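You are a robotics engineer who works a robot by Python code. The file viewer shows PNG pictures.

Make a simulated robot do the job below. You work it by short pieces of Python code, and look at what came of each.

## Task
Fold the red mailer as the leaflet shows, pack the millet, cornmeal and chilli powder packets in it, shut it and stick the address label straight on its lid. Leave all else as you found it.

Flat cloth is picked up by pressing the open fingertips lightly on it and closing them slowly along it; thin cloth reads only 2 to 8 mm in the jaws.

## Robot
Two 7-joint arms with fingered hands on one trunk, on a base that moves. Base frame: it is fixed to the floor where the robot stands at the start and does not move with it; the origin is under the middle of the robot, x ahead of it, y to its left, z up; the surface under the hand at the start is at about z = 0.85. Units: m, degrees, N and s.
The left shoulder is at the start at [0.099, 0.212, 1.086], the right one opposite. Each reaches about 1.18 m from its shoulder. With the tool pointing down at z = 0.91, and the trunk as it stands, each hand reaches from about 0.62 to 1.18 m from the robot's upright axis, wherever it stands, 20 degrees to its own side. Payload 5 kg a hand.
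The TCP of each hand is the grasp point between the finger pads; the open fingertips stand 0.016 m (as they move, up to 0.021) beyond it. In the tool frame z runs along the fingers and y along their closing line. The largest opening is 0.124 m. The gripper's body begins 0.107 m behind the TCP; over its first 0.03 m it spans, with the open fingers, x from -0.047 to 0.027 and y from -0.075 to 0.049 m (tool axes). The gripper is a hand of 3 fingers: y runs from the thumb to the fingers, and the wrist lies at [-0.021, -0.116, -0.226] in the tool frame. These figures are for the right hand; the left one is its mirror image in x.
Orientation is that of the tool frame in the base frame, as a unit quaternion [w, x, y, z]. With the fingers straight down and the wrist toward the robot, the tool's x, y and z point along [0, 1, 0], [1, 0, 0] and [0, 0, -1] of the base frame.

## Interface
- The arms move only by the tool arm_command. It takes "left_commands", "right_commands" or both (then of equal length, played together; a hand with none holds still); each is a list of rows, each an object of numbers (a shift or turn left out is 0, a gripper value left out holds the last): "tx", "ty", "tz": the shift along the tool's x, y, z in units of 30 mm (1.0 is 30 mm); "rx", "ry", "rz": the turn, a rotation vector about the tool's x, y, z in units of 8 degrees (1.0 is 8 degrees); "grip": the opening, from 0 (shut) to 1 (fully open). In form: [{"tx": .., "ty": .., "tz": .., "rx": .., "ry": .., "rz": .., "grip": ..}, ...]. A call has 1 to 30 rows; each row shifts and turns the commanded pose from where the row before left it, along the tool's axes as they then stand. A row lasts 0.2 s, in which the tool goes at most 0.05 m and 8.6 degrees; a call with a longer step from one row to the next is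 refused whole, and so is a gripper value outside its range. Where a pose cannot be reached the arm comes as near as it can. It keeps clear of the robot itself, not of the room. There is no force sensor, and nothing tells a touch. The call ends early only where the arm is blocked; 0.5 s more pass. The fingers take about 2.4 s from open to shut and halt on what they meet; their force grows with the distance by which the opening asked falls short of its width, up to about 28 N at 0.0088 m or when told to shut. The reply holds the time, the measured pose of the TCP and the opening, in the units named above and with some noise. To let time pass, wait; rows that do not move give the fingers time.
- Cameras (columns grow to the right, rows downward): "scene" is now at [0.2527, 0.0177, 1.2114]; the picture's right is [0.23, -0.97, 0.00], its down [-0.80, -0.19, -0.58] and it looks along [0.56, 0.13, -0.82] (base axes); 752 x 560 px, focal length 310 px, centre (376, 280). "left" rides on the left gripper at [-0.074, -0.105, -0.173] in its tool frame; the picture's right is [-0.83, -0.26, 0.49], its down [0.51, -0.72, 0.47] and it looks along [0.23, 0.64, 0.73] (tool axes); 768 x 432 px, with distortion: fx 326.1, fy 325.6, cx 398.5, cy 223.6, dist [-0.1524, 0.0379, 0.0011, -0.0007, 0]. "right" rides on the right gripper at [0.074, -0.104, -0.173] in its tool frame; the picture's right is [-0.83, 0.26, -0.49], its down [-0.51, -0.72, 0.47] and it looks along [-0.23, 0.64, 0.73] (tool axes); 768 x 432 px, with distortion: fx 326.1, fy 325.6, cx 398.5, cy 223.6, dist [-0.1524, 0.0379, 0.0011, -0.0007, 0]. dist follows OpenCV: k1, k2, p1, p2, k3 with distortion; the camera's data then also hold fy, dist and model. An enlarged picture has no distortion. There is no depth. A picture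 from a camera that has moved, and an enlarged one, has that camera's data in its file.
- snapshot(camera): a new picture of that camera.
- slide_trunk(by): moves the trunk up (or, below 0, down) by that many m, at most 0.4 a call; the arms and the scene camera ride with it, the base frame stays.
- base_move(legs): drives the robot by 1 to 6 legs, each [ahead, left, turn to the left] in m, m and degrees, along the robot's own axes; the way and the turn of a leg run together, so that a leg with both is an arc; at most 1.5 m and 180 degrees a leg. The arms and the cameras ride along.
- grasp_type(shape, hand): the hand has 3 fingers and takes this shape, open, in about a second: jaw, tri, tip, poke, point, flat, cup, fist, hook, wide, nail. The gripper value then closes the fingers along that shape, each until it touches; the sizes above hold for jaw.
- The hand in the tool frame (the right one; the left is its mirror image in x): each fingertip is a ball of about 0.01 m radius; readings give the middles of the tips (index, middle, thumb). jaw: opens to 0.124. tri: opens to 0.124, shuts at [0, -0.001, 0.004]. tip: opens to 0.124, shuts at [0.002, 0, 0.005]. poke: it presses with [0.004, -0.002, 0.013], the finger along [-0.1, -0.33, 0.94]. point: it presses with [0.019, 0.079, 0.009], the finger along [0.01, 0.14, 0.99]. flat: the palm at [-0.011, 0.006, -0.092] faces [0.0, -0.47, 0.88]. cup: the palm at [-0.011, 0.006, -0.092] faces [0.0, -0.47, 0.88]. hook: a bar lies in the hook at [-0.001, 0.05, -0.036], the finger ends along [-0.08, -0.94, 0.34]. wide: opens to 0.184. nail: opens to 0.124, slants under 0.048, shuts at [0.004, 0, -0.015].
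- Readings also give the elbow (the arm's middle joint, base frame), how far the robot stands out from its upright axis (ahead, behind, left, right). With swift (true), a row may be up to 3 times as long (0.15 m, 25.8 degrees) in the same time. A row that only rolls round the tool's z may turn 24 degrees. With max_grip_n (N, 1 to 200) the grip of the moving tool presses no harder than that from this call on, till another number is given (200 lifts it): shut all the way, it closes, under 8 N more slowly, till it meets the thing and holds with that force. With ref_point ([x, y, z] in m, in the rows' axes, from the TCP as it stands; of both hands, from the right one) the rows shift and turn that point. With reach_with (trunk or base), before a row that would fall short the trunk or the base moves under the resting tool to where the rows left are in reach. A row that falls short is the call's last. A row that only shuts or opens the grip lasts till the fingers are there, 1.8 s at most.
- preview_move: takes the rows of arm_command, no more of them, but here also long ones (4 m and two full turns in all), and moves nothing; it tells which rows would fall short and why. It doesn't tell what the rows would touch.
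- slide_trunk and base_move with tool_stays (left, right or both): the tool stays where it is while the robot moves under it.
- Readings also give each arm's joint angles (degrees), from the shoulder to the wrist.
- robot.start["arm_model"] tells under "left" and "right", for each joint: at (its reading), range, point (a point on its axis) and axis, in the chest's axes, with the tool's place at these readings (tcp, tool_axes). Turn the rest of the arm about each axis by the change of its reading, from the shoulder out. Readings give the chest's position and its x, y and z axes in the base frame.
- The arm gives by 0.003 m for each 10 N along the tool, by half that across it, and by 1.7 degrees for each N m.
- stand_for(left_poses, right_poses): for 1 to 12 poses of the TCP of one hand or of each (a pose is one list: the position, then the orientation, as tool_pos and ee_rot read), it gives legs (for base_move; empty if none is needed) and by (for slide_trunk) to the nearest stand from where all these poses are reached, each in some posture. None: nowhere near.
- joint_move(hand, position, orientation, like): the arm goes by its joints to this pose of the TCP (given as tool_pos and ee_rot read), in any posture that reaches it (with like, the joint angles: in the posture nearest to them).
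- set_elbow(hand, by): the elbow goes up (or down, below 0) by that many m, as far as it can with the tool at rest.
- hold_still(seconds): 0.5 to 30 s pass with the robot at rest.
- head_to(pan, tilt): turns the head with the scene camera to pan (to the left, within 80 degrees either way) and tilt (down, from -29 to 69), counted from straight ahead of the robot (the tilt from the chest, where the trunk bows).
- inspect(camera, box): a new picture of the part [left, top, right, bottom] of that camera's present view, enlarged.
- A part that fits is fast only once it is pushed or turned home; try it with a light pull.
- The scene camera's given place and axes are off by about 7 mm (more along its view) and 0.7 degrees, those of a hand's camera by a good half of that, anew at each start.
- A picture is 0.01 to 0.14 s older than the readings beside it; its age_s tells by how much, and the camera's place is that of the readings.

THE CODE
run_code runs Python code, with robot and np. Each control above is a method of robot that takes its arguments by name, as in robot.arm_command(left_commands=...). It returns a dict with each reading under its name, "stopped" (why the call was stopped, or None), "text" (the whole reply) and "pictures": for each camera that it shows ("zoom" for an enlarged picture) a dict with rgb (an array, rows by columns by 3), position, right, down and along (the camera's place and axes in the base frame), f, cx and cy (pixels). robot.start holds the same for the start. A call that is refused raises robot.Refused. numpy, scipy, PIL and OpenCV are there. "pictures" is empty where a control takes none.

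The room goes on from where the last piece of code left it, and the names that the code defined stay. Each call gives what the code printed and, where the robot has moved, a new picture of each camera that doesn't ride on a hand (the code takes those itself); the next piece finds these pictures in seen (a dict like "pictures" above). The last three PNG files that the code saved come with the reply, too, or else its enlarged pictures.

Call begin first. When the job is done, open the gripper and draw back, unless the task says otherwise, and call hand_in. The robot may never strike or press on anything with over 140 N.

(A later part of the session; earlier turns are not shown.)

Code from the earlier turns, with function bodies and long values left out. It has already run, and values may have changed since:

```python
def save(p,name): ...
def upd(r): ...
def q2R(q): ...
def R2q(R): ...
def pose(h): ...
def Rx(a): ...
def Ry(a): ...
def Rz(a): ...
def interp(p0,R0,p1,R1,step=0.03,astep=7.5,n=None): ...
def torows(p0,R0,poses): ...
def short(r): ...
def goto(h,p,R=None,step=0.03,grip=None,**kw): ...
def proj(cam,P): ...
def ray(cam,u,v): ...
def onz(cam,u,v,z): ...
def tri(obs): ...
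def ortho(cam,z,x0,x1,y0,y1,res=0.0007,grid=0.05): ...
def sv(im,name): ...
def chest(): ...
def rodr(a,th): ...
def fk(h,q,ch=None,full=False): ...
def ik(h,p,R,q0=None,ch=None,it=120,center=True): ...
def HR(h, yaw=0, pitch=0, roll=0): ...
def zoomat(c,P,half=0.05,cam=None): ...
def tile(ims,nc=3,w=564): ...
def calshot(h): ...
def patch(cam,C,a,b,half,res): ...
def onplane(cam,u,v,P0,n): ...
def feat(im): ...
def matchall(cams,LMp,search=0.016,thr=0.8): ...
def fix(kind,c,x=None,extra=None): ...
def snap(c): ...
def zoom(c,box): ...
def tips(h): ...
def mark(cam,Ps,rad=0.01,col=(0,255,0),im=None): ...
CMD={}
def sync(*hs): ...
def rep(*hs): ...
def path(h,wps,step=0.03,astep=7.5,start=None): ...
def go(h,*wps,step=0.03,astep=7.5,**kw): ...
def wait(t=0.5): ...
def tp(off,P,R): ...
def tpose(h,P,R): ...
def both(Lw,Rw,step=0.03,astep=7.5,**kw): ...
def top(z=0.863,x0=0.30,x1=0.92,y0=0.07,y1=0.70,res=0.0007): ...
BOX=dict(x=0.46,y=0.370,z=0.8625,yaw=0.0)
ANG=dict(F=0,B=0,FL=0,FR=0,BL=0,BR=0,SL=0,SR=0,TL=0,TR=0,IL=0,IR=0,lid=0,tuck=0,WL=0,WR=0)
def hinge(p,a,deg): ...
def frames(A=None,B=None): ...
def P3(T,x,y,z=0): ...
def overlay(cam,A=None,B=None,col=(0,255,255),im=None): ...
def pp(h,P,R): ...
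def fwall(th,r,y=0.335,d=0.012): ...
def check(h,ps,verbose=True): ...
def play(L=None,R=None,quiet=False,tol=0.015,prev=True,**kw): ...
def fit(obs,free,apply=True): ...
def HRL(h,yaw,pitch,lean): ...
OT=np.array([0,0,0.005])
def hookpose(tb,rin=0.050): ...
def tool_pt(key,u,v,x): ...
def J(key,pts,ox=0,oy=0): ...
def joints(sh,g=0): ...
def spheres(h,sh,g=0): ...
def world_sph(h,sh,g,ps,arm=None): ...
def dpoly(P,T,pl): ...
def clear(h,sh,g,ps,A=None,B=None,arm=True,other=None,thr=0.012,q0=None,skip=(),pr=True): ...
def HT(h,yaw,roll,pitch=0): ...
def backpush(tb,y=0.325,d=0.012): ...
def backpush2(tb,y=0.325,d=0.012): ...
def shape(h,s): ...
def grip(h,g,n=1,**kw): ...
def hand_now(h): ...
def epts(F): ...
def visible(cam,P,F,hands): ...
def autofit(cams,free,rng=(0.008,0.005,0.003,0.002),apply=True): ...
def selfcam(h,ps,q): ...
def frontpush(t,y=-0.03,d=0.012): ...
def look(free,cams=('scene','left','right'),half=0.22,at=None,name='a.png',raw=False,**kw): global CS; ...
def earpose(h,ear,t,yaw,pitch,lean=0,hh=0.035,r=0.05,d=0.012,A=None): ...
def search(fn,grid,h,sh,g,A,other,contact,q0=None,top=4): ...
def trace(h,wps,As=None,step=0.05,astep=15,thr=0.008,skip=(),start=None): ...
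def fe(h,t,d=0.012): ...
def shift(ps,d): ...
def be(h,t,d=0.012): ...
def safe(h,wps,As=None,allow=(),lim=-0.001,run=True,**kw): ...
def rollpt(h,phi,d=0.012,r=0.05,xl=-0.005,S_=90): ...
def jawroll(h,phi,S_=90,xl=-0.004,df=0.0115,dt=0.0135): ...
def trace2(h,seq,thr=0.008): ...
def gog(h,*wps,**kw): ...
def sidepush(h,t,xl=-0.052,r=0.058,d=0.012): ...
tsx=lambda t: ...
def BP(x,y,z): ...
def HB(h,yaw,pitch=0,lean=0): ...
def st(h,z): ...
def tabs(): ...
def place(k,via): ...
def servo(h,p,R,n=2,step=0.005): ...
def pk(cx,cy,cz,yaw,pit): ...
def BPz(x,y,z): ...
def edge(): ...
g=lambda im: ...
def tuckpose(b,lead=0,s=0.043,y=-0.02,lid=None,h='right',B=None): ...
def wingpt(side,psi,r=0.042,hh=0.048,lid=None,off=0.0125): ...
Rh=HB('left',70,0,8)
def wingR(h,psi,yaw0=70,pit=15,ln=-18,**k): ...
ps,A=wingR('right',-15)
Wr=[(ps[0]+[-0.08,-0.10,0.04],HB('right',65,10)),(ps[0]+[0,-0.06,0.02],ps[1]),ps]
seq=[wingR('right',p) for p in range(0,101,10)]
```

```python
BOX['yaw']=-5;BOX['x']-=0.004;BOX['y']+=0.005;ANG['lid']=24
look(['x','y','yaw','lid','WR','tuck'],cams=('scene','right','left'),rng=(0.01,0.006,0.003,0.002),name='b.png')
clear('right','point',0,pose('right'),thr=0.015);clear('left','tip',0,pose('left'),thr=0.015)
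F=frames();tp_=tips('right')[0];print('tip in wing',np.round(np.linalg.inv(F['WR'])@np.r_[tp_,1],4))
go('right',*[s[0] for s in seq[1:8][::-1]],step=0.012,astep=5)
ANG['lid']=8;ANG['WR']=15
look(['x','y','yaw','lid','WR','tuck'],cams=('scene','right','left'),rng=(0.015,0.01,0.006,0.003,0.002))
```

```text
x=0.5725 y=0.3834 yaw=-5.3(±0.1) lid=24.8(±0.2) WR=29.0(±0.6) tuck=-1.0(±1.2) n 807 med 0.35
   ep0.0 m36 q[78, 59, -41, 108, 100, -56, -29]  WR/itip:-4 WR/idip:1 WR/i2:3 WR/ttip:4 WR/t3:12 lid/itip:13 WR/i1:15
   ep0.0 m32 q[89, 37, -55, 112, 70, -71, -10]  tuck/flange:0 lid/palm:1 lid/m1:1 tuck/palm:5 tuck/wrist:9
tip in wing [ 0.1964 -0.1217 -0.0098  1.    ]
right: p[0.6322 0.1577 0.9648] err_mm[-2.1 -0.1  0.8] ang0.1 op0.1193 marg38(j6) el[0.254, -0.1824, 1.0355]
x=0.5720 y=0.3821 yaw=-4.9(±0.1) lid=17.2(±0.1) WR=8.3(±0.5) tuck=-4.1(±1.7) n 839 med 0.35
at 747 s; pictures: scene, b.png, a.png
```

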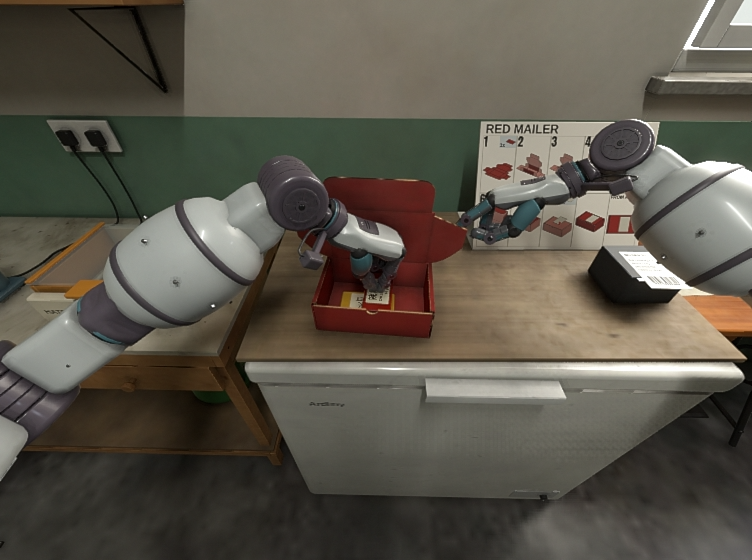

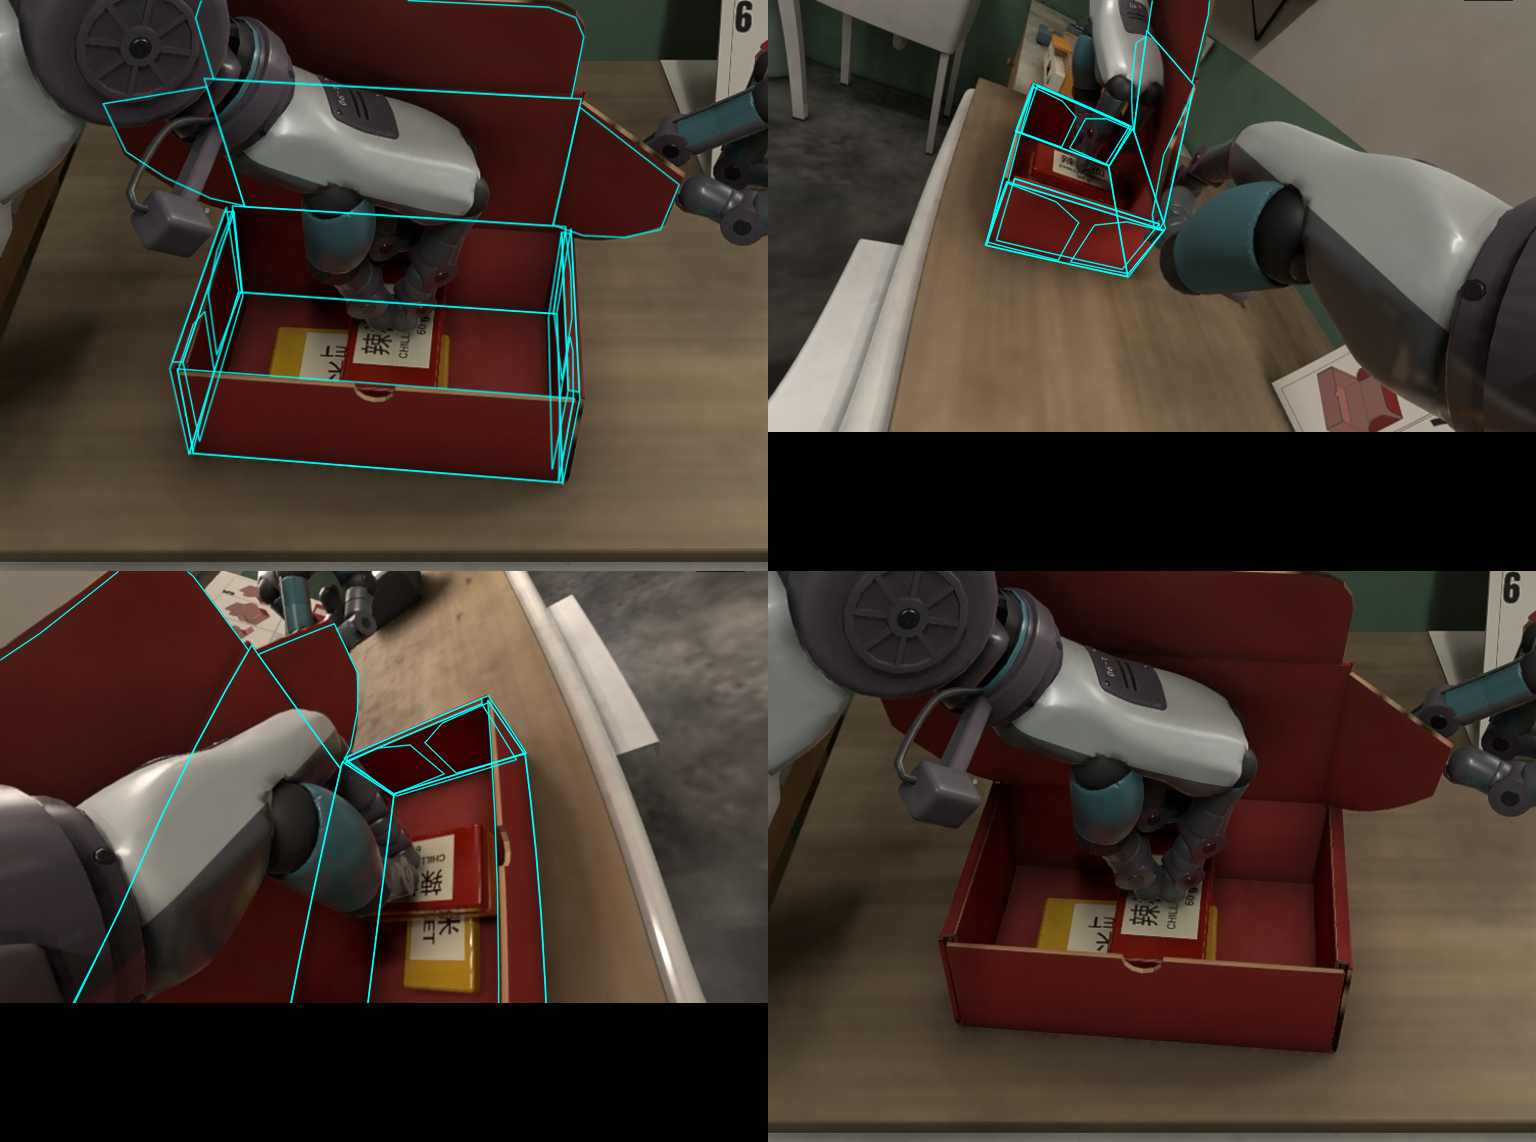

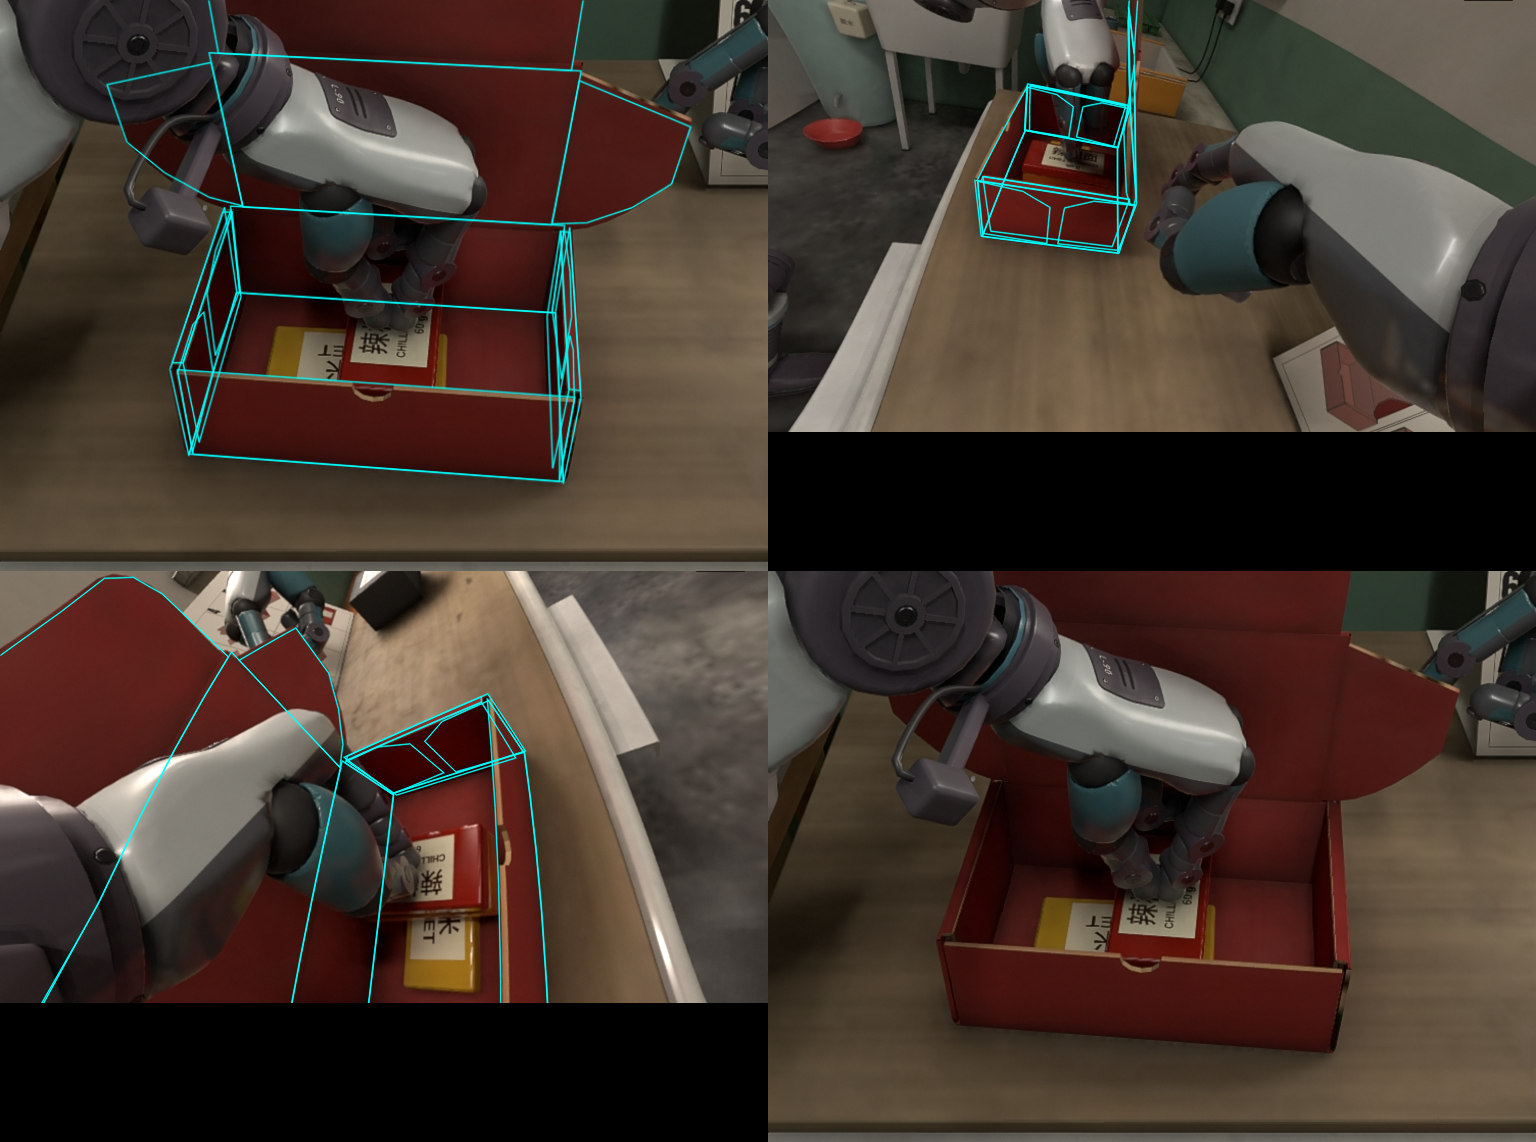

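```python
go('right',(CMD['right'][0]+[0.015,-0.06,0.01],CMD['right'][1]),quiet=True)
go('left',(CMD['left'][0]+[0,0,0.012],Rh),(CMD['left'][0]+[-0.04,0.01,0.07],Rh),step=0.012,quiet=True)
wait(1)
look(['x','y','yaw','lid','WR','tuck'],cams=('scene','right','left'),rng=(0.012,0.008,0.005,0.003,0.002))
for yaw,pit,lean,X in((45,0,0,0.012),(45,0,-8,0.012),(30,0,0,0.01),(60,0,-5,0.016),(55,10,-10,0.016)):
    R=HB('left',yaw,pit,lean);ps=tp(OT,BP(X,0.002,0.042+0.011),R);print(yaw,pit,lean,X);_,s=clear('left','tip',0,ps,{'WR':100,'lid':5,'tuck':0},thr=0.025)
```

```text
x=0.5717 y=0.3826 yaw=-4.7(±0.1) lid=14.8(±0.1) WR=12.6(±0.4) tuck=5.9(±1.4) n 937 med 0.39
45 0 0 0.012
   ep0.0 m32 q[91, 36, -57, 112, 62, -75, 15]  lid/m1:3 lid/m2:10 lid/palm:10 B/m1:20 B/m2:21
45 0 -8 0.012
   ep0.0 m37 q[94, 35, -59, 107, 70, -78, 15]  lid/m1:-10 lid/palm:-5 lid/m2:4 B/m1:12 lid/i1:13 B/m2:13 tuck/palm:18
30 0 0 0.01
   ep0.0 m29 q[92, 36, -59, 115, 52, -80, 33]  lid/m1:2 lid/m2:8 lid/palm:11 B/m1:19 B/m2:20 lid/i1:20
60 0 -5 0.016
   ep0.0 m39 q[94, 34, -58, 104, 77, -76, -3]  lid/m1:-3 lid/palm:-1 lid/m2:8 tuck/flange:13 tuck/palm:15 B/m1:17 tuck/wrist:17 B/m2:18 lid/flange:18
55 10 -10 0.016
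   ep0.0 m38 q[88, 36, -52, 106, 76, -71, 1]  lid/m1:-5 lid/palm:-1 lid/m2:6 B/m1:18 B/m2:19 lid/i1:20 tuck/palm:21 tuck/flange:23 lid/flange:24
at 751 s; pictures: scene, a.png
```

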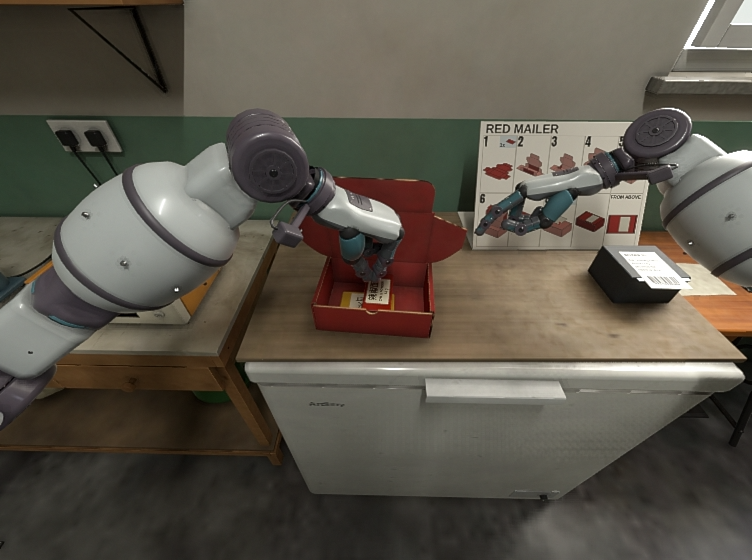

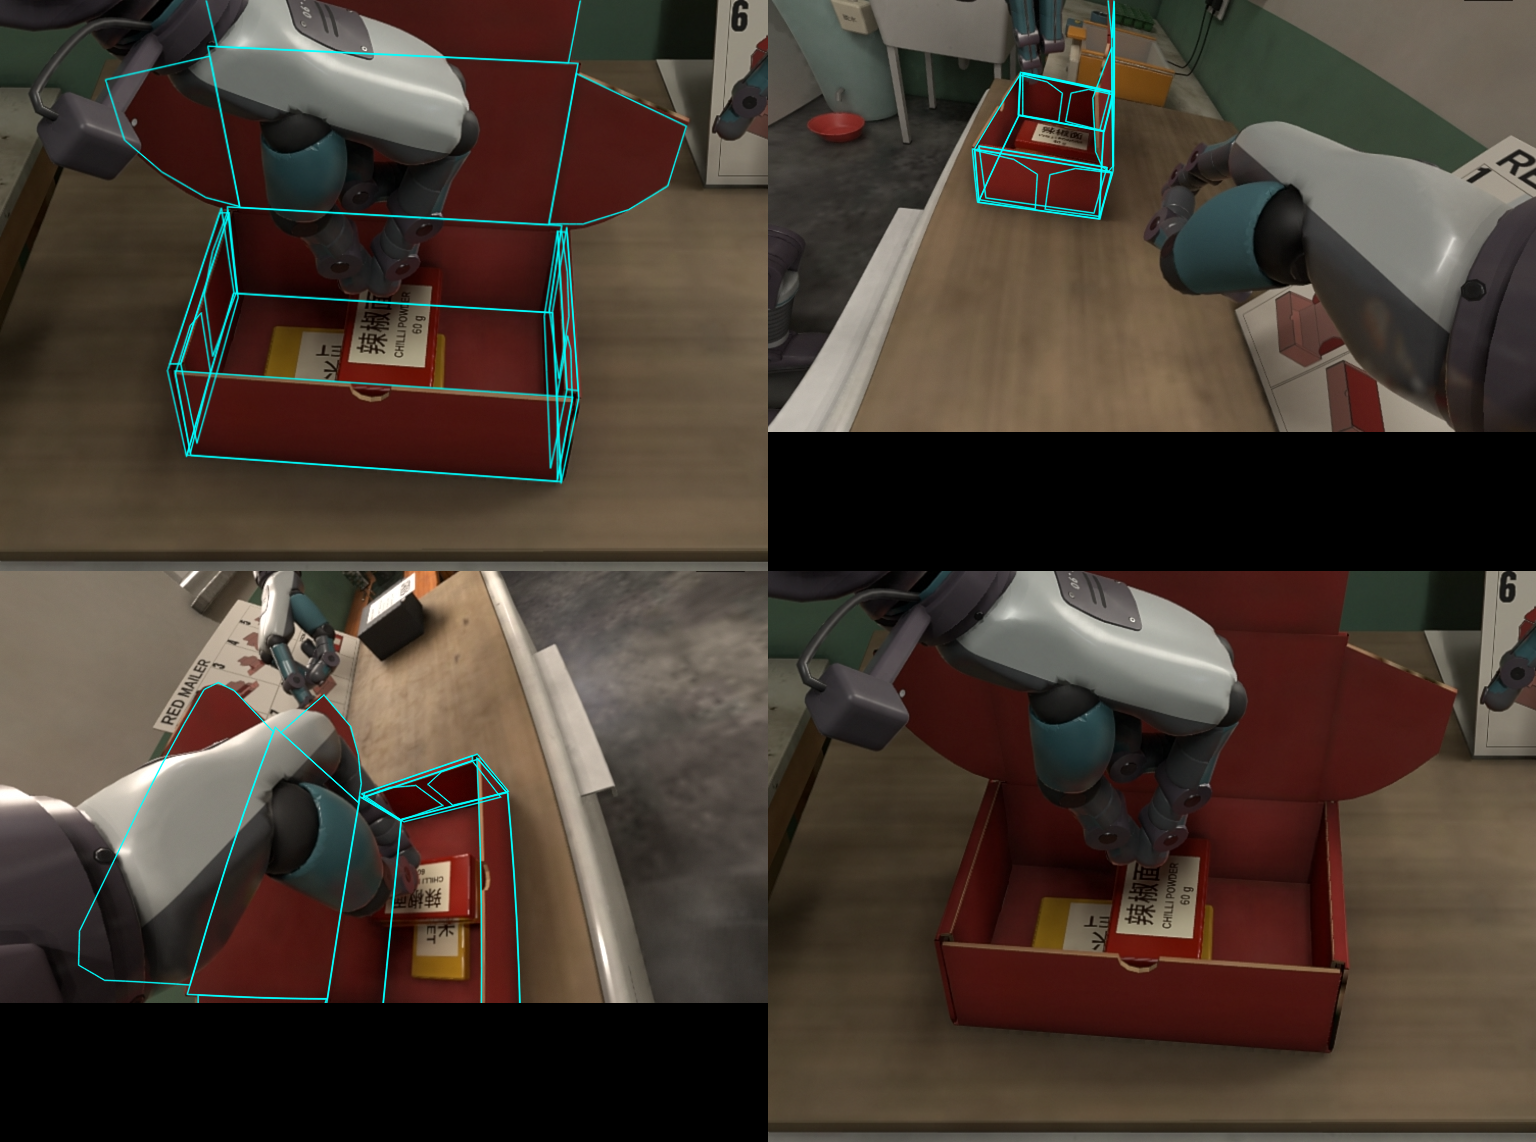

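```python
def hold(h,X=0.008,yaw=45,lean=-3,press=0.008,Y=0.0):
    R1=HB(h,yaw,0,10);R2=HB(h,yaw,0,lean);P=BP(X,Y,0.042+0.0115)
    safe(h,[tp(OT,P+[-0.025,0,0.06],R1),tp(OT,P+[0,0,0.008],R1)],lim=-0.003,quiet=True)
    go(h,tp(OT,P+[0,0,-0.003],R1),step=0.004,quiet=True)
    go(h,tp(OT,P+[0,0,-0.004],R2),tp(OT,P+[0,0,-press+0.001],R2),step=0.004,astep=3)
ANG['tuck']=1
hold('left')
ANG['lid']=7
look(['x','y','yaw','lid','WR'],cams=('scene','right','left'),rng=(0.012,0.008,0.005,0.003,0.002))
kw=dict(r=0.05,hh=0.065,lid=ANG['lid']+2)
ps,A=wingR('right',-5,**kw)
seq=[wingR('right',p,**kw) for p in range(10,101,10)]
trace('right',[ps],thr=0.02)
trace('right',[s[0] for s in seq],[s[1] for s in seq],start=ps,thr=0.02);
```

```text
trace left: marg22.0 ep0 cam0.032 lid/m1:8@1
left: p[0.58   0.3797 0.9195] err_mm[ 0.  -2.3  5.5] ang0.5 op0.0 marg33(j4) el[0.3229, 0.832, 0.975]
x=0.5720 y=0.3828 yaw=-5.0(±0.1) lid=10.3(±0.1) WR=7.1(±0.5) n 886 med 0.33
trace right: marg38.0 ep0 cam0.007 WR/itip:10@0 WR/idip:13@0 WR/i2:15@0 WR/ttip:19@0
trace right: marg26.0 ep0 cam0.021 WR/itip:-1@9 WR/idip:5@9 WR/i2:7@0 WR/i1:17@0
at 755 s; pictures: scene, a.png
```

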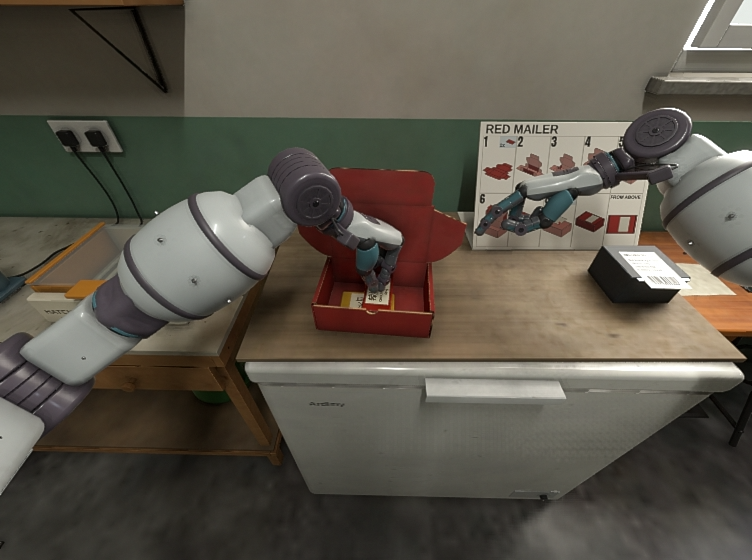

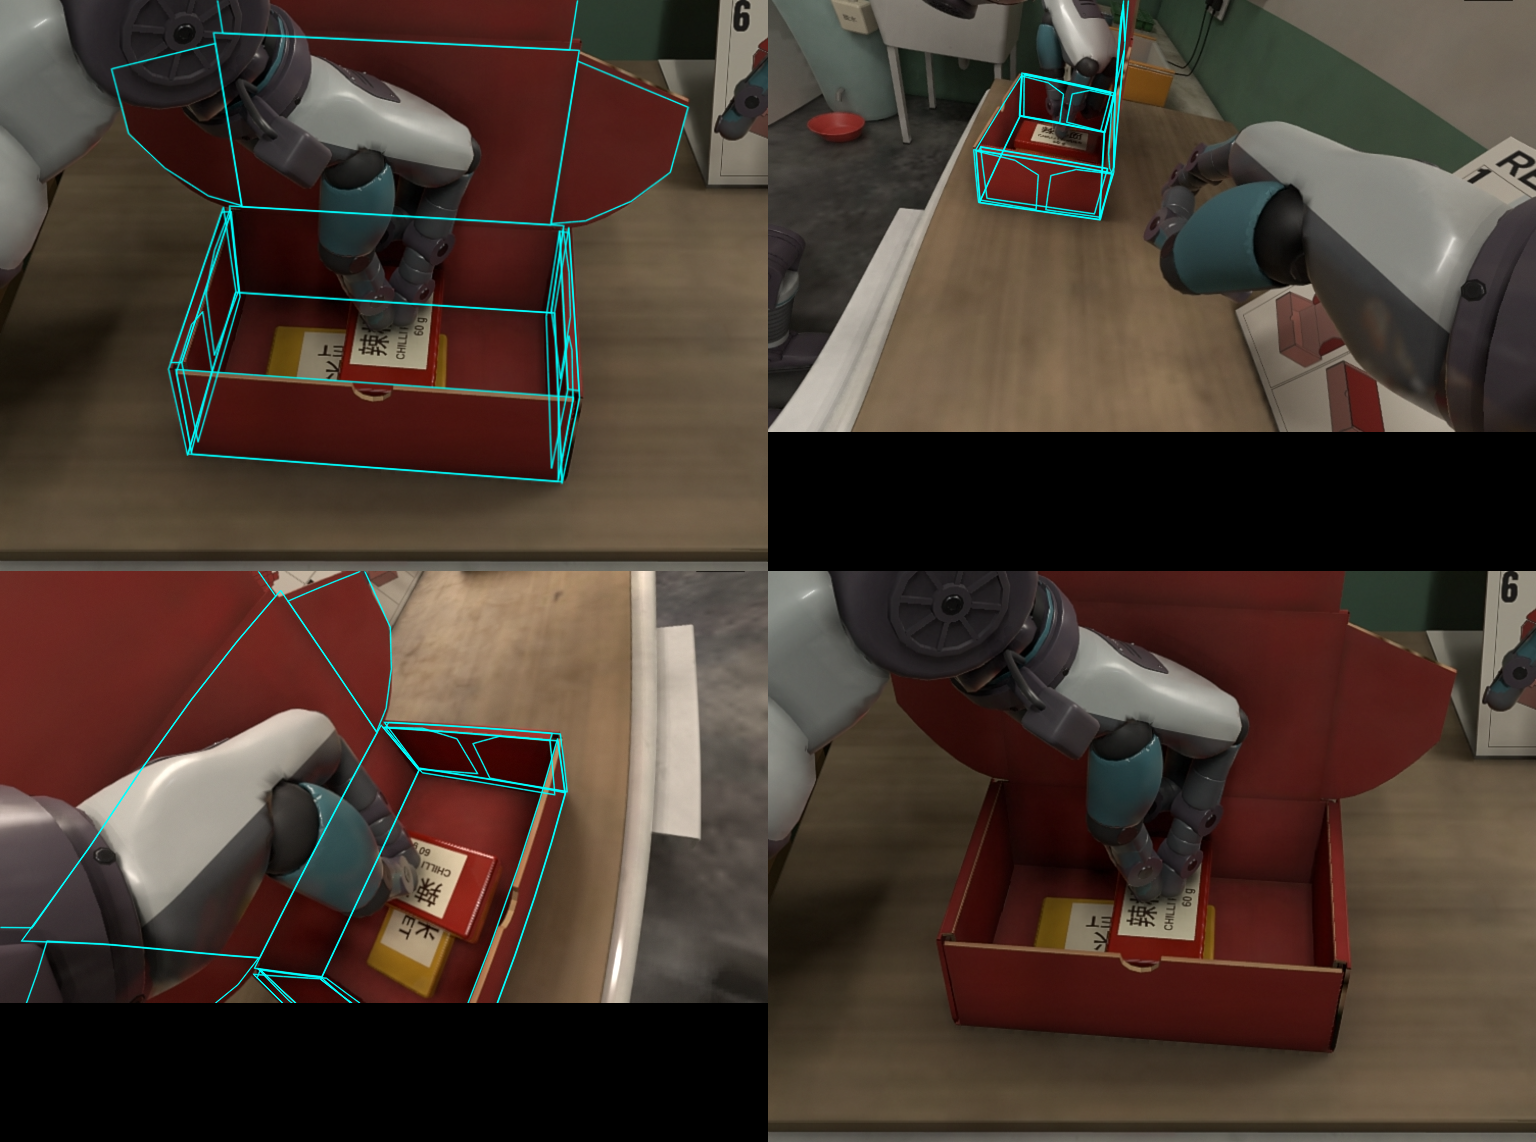

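```python
go('left',(CMD['left'][0]+[0,0,-0.002],CMD['left'][1]),step=0.003)
go('right',ps,step=0.02,quiet=True)
go('right',*[s[0] for s in seq[:6]],step=0.008,astep=4)
ANG['WR']=52;ANG['lid']=12
look(['x','y','yaw','lid','WR'],cams=('scene','right','left'),rng=(0.012,0.008,0.005,0.003,0.002))
F=frames();print('tip in wing',np.round(np.linalg.inv(F['WR'])@np.r_[tips('right')[0],1],4))
```

```text
left: p[0.5802 0.3796 0.9193] err_mm[ 0.2 -2.4  7.3] ang0.8 op0.0 marg33(j4) el[0.3209, 0.8309, 0.9733]
right: p[0.5636 0.172  0.9679] err_mm[-1.  -0.5 -0.1] ang0.3 op0.1193 marg33(j4) el[0.1626, -0.2428, 1.0443]
x=0.5725 y=0.3829 yaw=-4.9(±0.1) lid=8.8(±0.1) WR=59.2(±0.5) n 888 med 0.3
tip in wing [ 0.2037 -0.1541 -0.0116  1.    ]
at 760 s; pictures: scene, a.png
```

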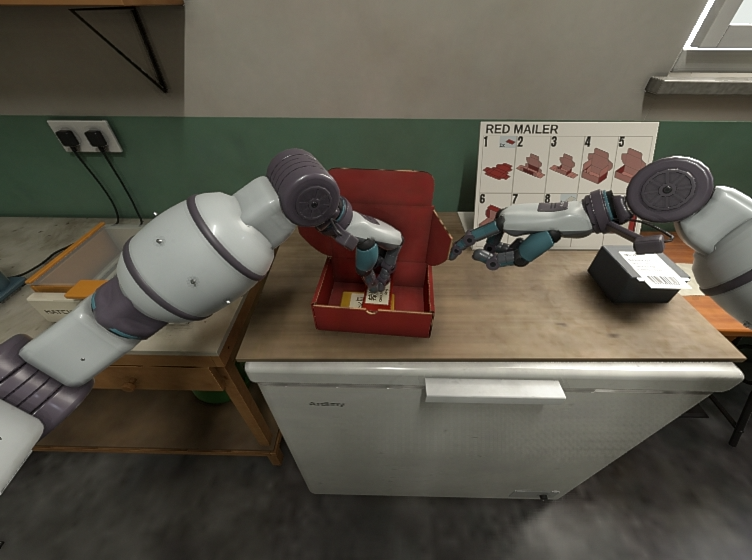

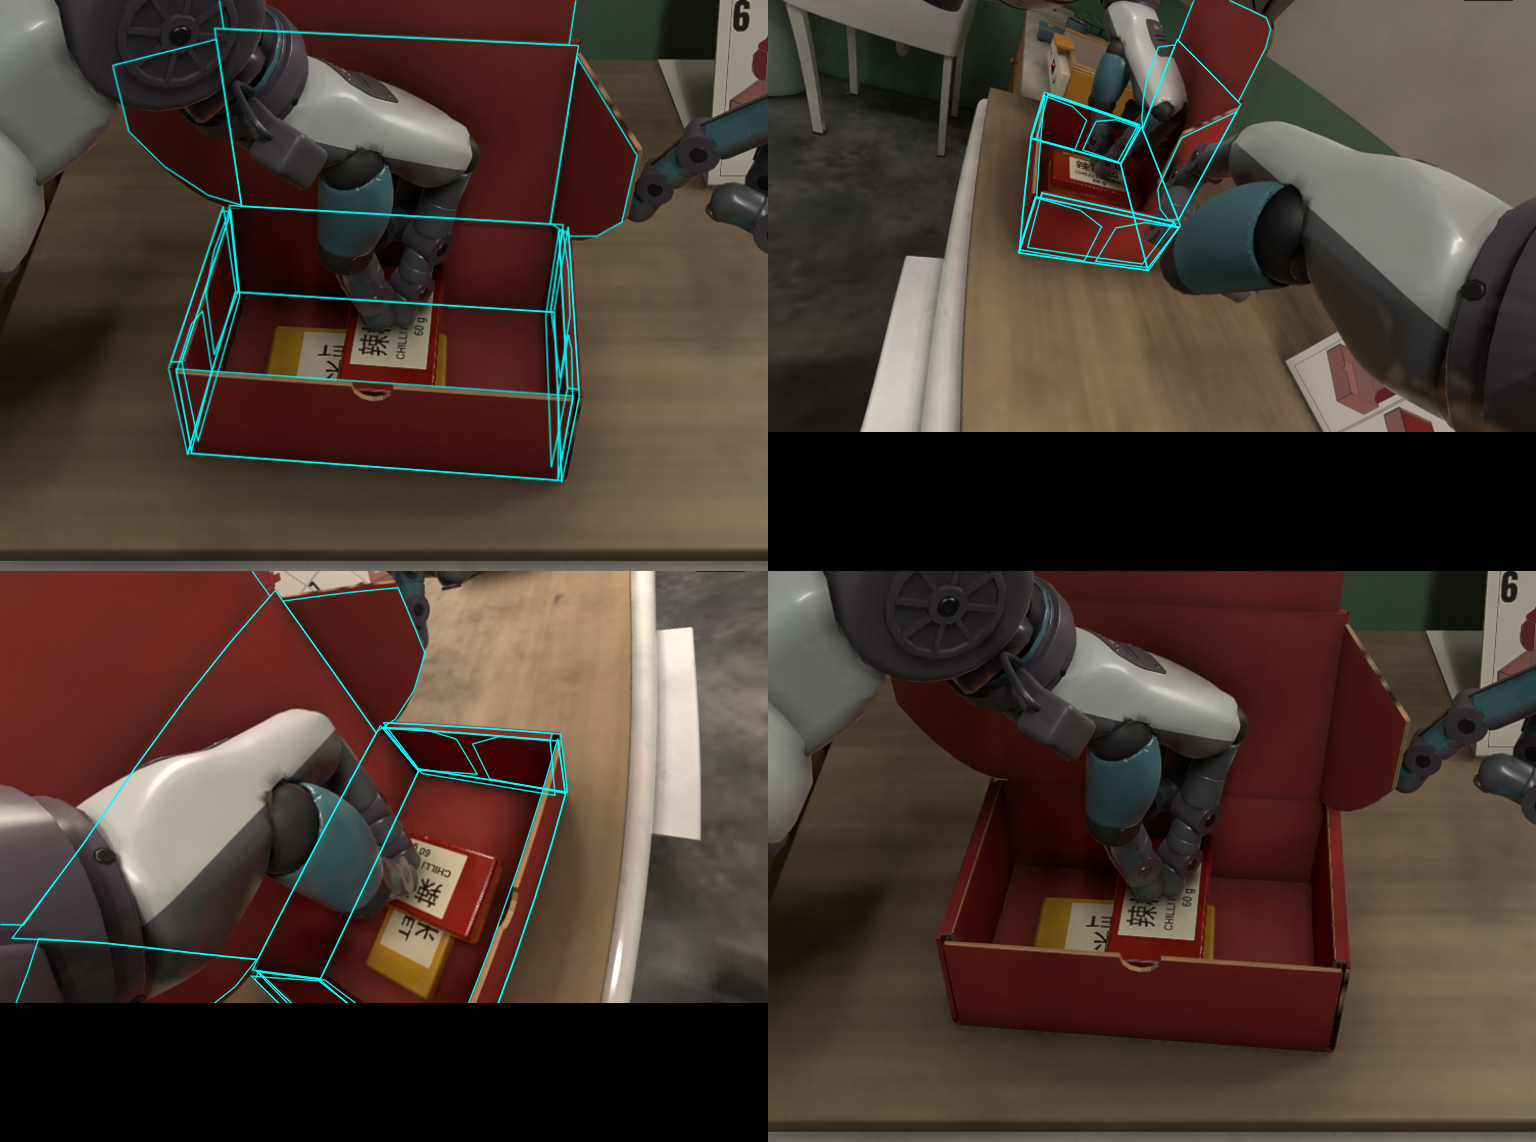

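```python
kw=dict(r=0.05,hh=0.065,lid=8.5)
seq=[wingR('right',p,**kw) for p in (68,78,88,97)]
go('right',*[s[0] for s in seq],step=0.008,astep=4)
ANG['WR']=96
look(['x','y','yaw','lid','WR'],cams=('scene','right','left'),rng=(0.008,0.005,0.003,0.002),name='b.png')
go('right',*[wingR('right',p,**kw)[0] for p in (85,70,55,40)],step=0.012,astep=5,quiet=True)
go('right',(CMD['right'][0]+[-0.03,-0.05,0.02],CMD['right'][1]),quiet=True);wait(1)
ANG['WR']=65
look(['x','y','yaw','lid','WR'],cams=('scene','right','left'),rng=(0.015,0.01,0.005,0.003,0.002))
```

```text
right: p[0.558  0.2033 0.9648] err_mm[-0.6 -0.5 -1.2] ang0.3 op0.0 marg27(j4) el[0.1564, -0.2411, 1.0379]
x=0.5724 y=0.3831 yaw=-4.7(±0.1) lid=8.3(±0.1) WR=97.8(±0.3) n 850 med 0.28
x=0.5725 y=0.3829 yaw=-5.1(±0.1) lid=8.0(±0.1) WR=60.9(±0.4) n 935 med 0.31
at 766 s; pictures: scene, b.png, a.png
```

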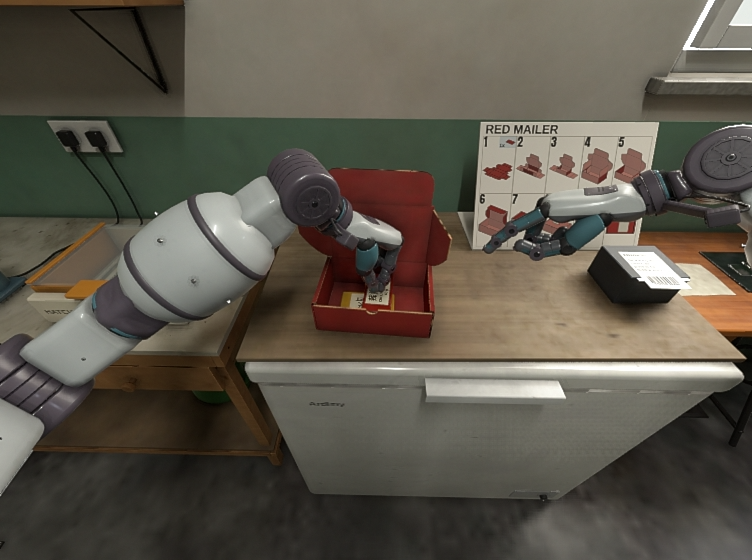

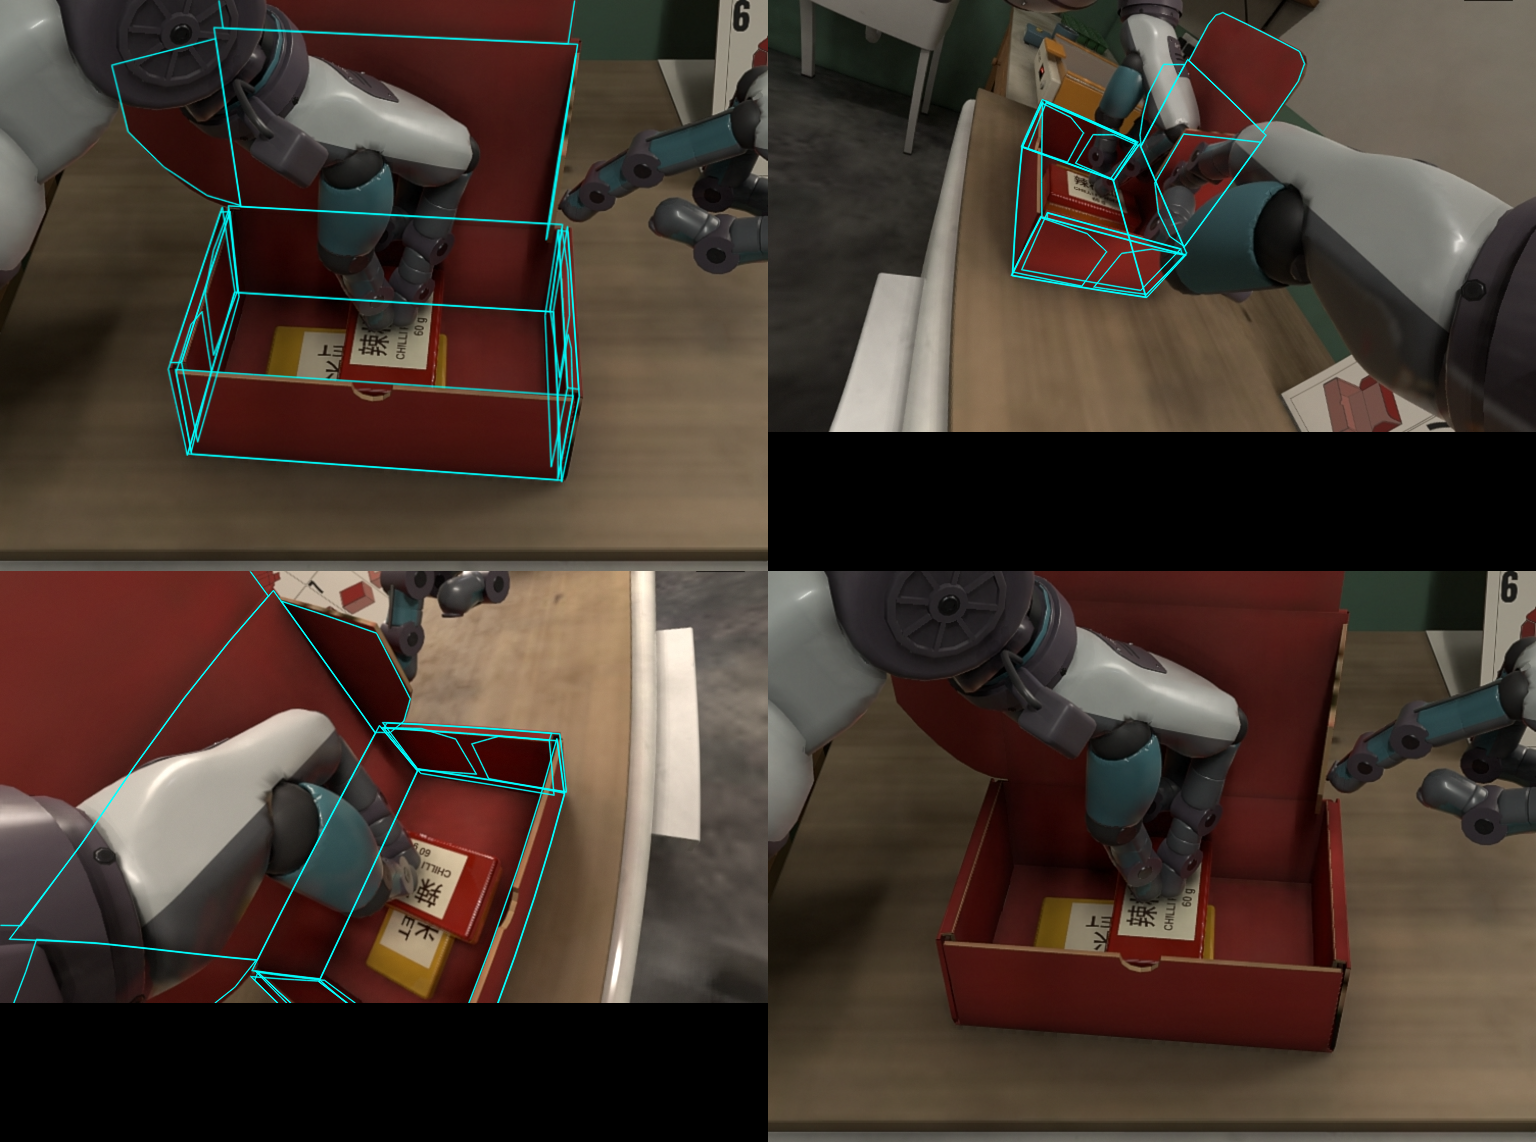

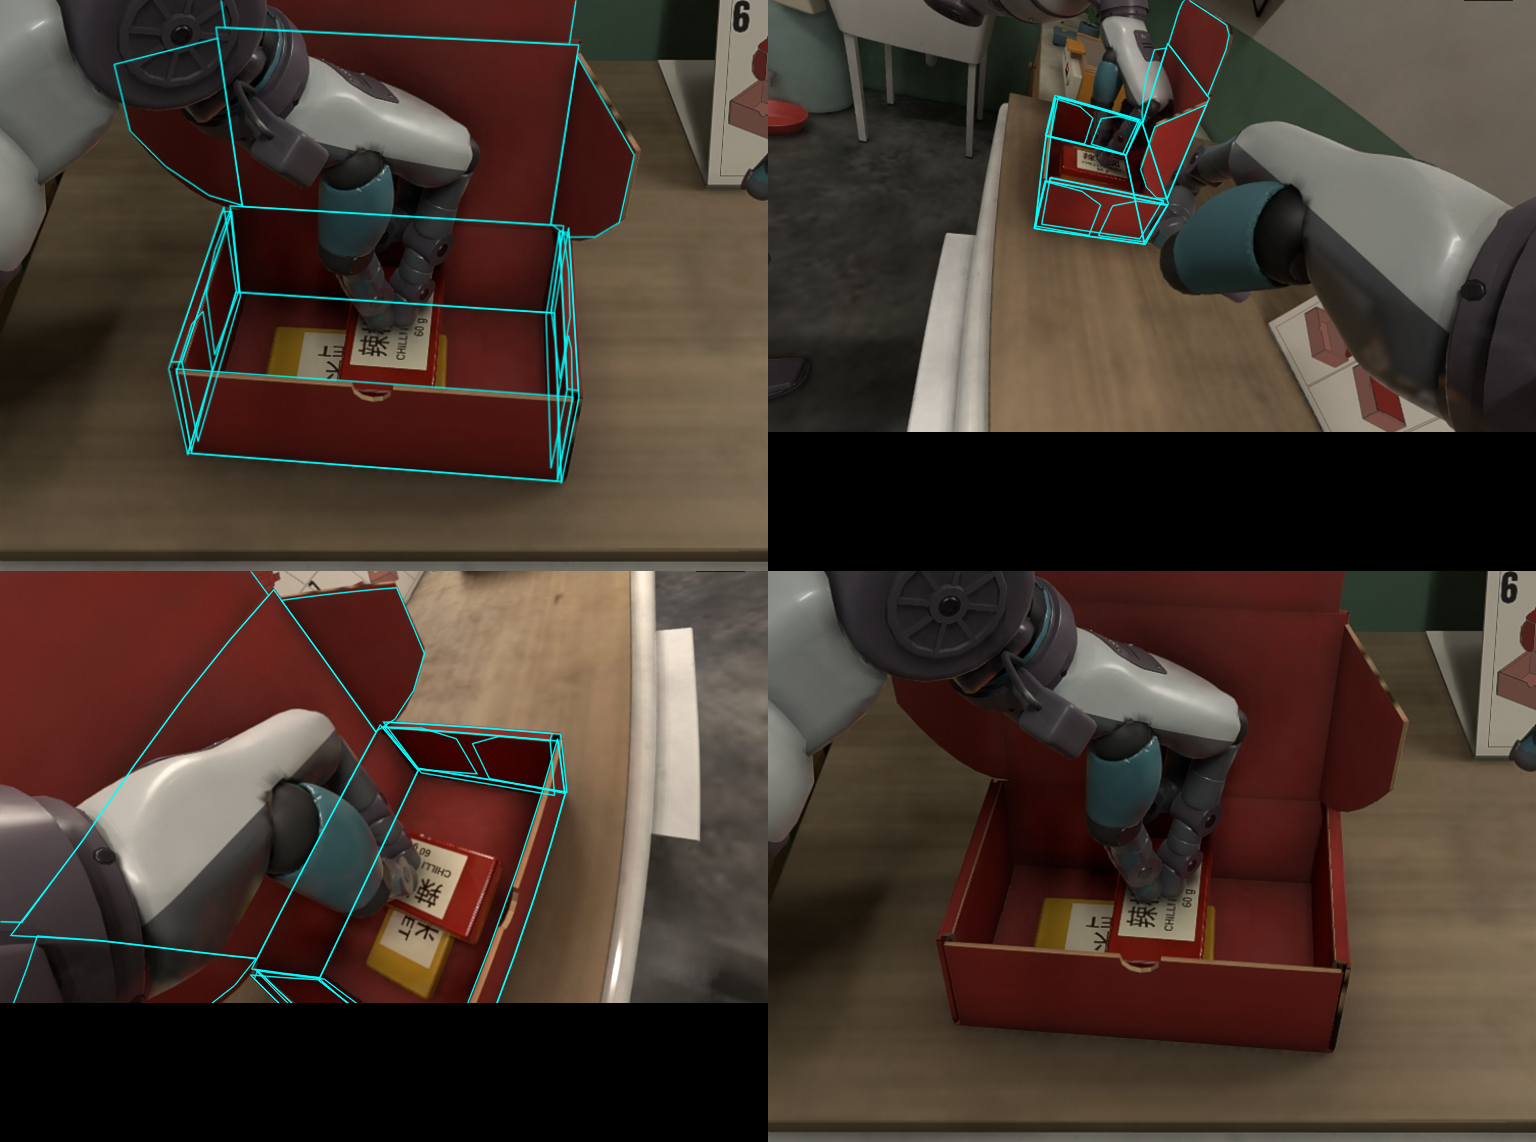

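```python
R1=HB('left',45,0,10);P=BP(0.008,0,0.042+0.0115)
go('left',tp(OT,P+[0,0,-0.002],R1),tp(OT,P+[0,0,0.01],R1),tp(OT,P+[-0.03,0,0.08],R1),step=0.012,astep=5,quiet=True)
safe('left',[(BP(-0.07,0.22,0.16),HB('left',55,5))],quiet=True)
shape('left','point');grip('left',0,1);
go('right',(BP(-0.07,-0.2,0.16),HB('right',50,5)),quiet=True)
shape('right','tip');grip('right',0,2,max_grip_n=200)
ANG['lid']=12
look(['x','y','yaw','lid','WR','WL'],cams=('scene','right','left'),name='b.png')
hold('right',press=0.01)
ANG['lid']=8
look(['x','y','yaw','lid','WR','WL'],cams=('scene','right','left'))
kw=dict(r=0.049,hh=0.065,lid=ANG['lid']+1)
ps,A=wingR('left',-14,**kw)
Wl=[(ps[0]+[-0.06,0.10,0.04],HB('left',65,10)),(ps[0]+[0,0.06,0.02],ps[1]),ps]
seq=[wingR('left',p,**kw) for p in list(range(0,91,10))+[97]]
trace('left',Wl,thr=0.02)
trace('left',[s[0] for s in seq],[s[1] for s in seq],start=ps,thr=0.02);
```

```text
trace left: marg20.0 ep0 cam0.030 
x=0.5721 y=0.3824 yaw=-5.0(±0.0) lid=10.2(±0.1) WR=61.2(±0.5) WL=4.2(±0.5) n 1131 med 0.24
trace right: marg14.0 ep0 cam0.037 
right: p[0.5791 0.3805 0.9188] err_mm[-1.2 -1.1  6.8] ang0.6 op0.0 marg31(j4) el[0.3281, -0.0871, 1.0076]
x=0.5722 y=0.3831 yaw=-5.1(±0.1) lid=8.4(±0.2) WR=60.7(±0.6) WL=3.5(±0.7) n 804 med 0.3
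trace left: marg29.0 ep0 cam-0.014 WL/itip:15@2 WL/ttip:17@2 WL/idip:18@2 WL/i2:19@2
trace left: marg30.0 ep0 cam-0.004 WL/itip:-1@10 WL/idip:5@0 WL/i2:6@0 WL/i1:14@0 WL/ttip:17@0
at 788 s; pictures: scene, b.png, a.png
```

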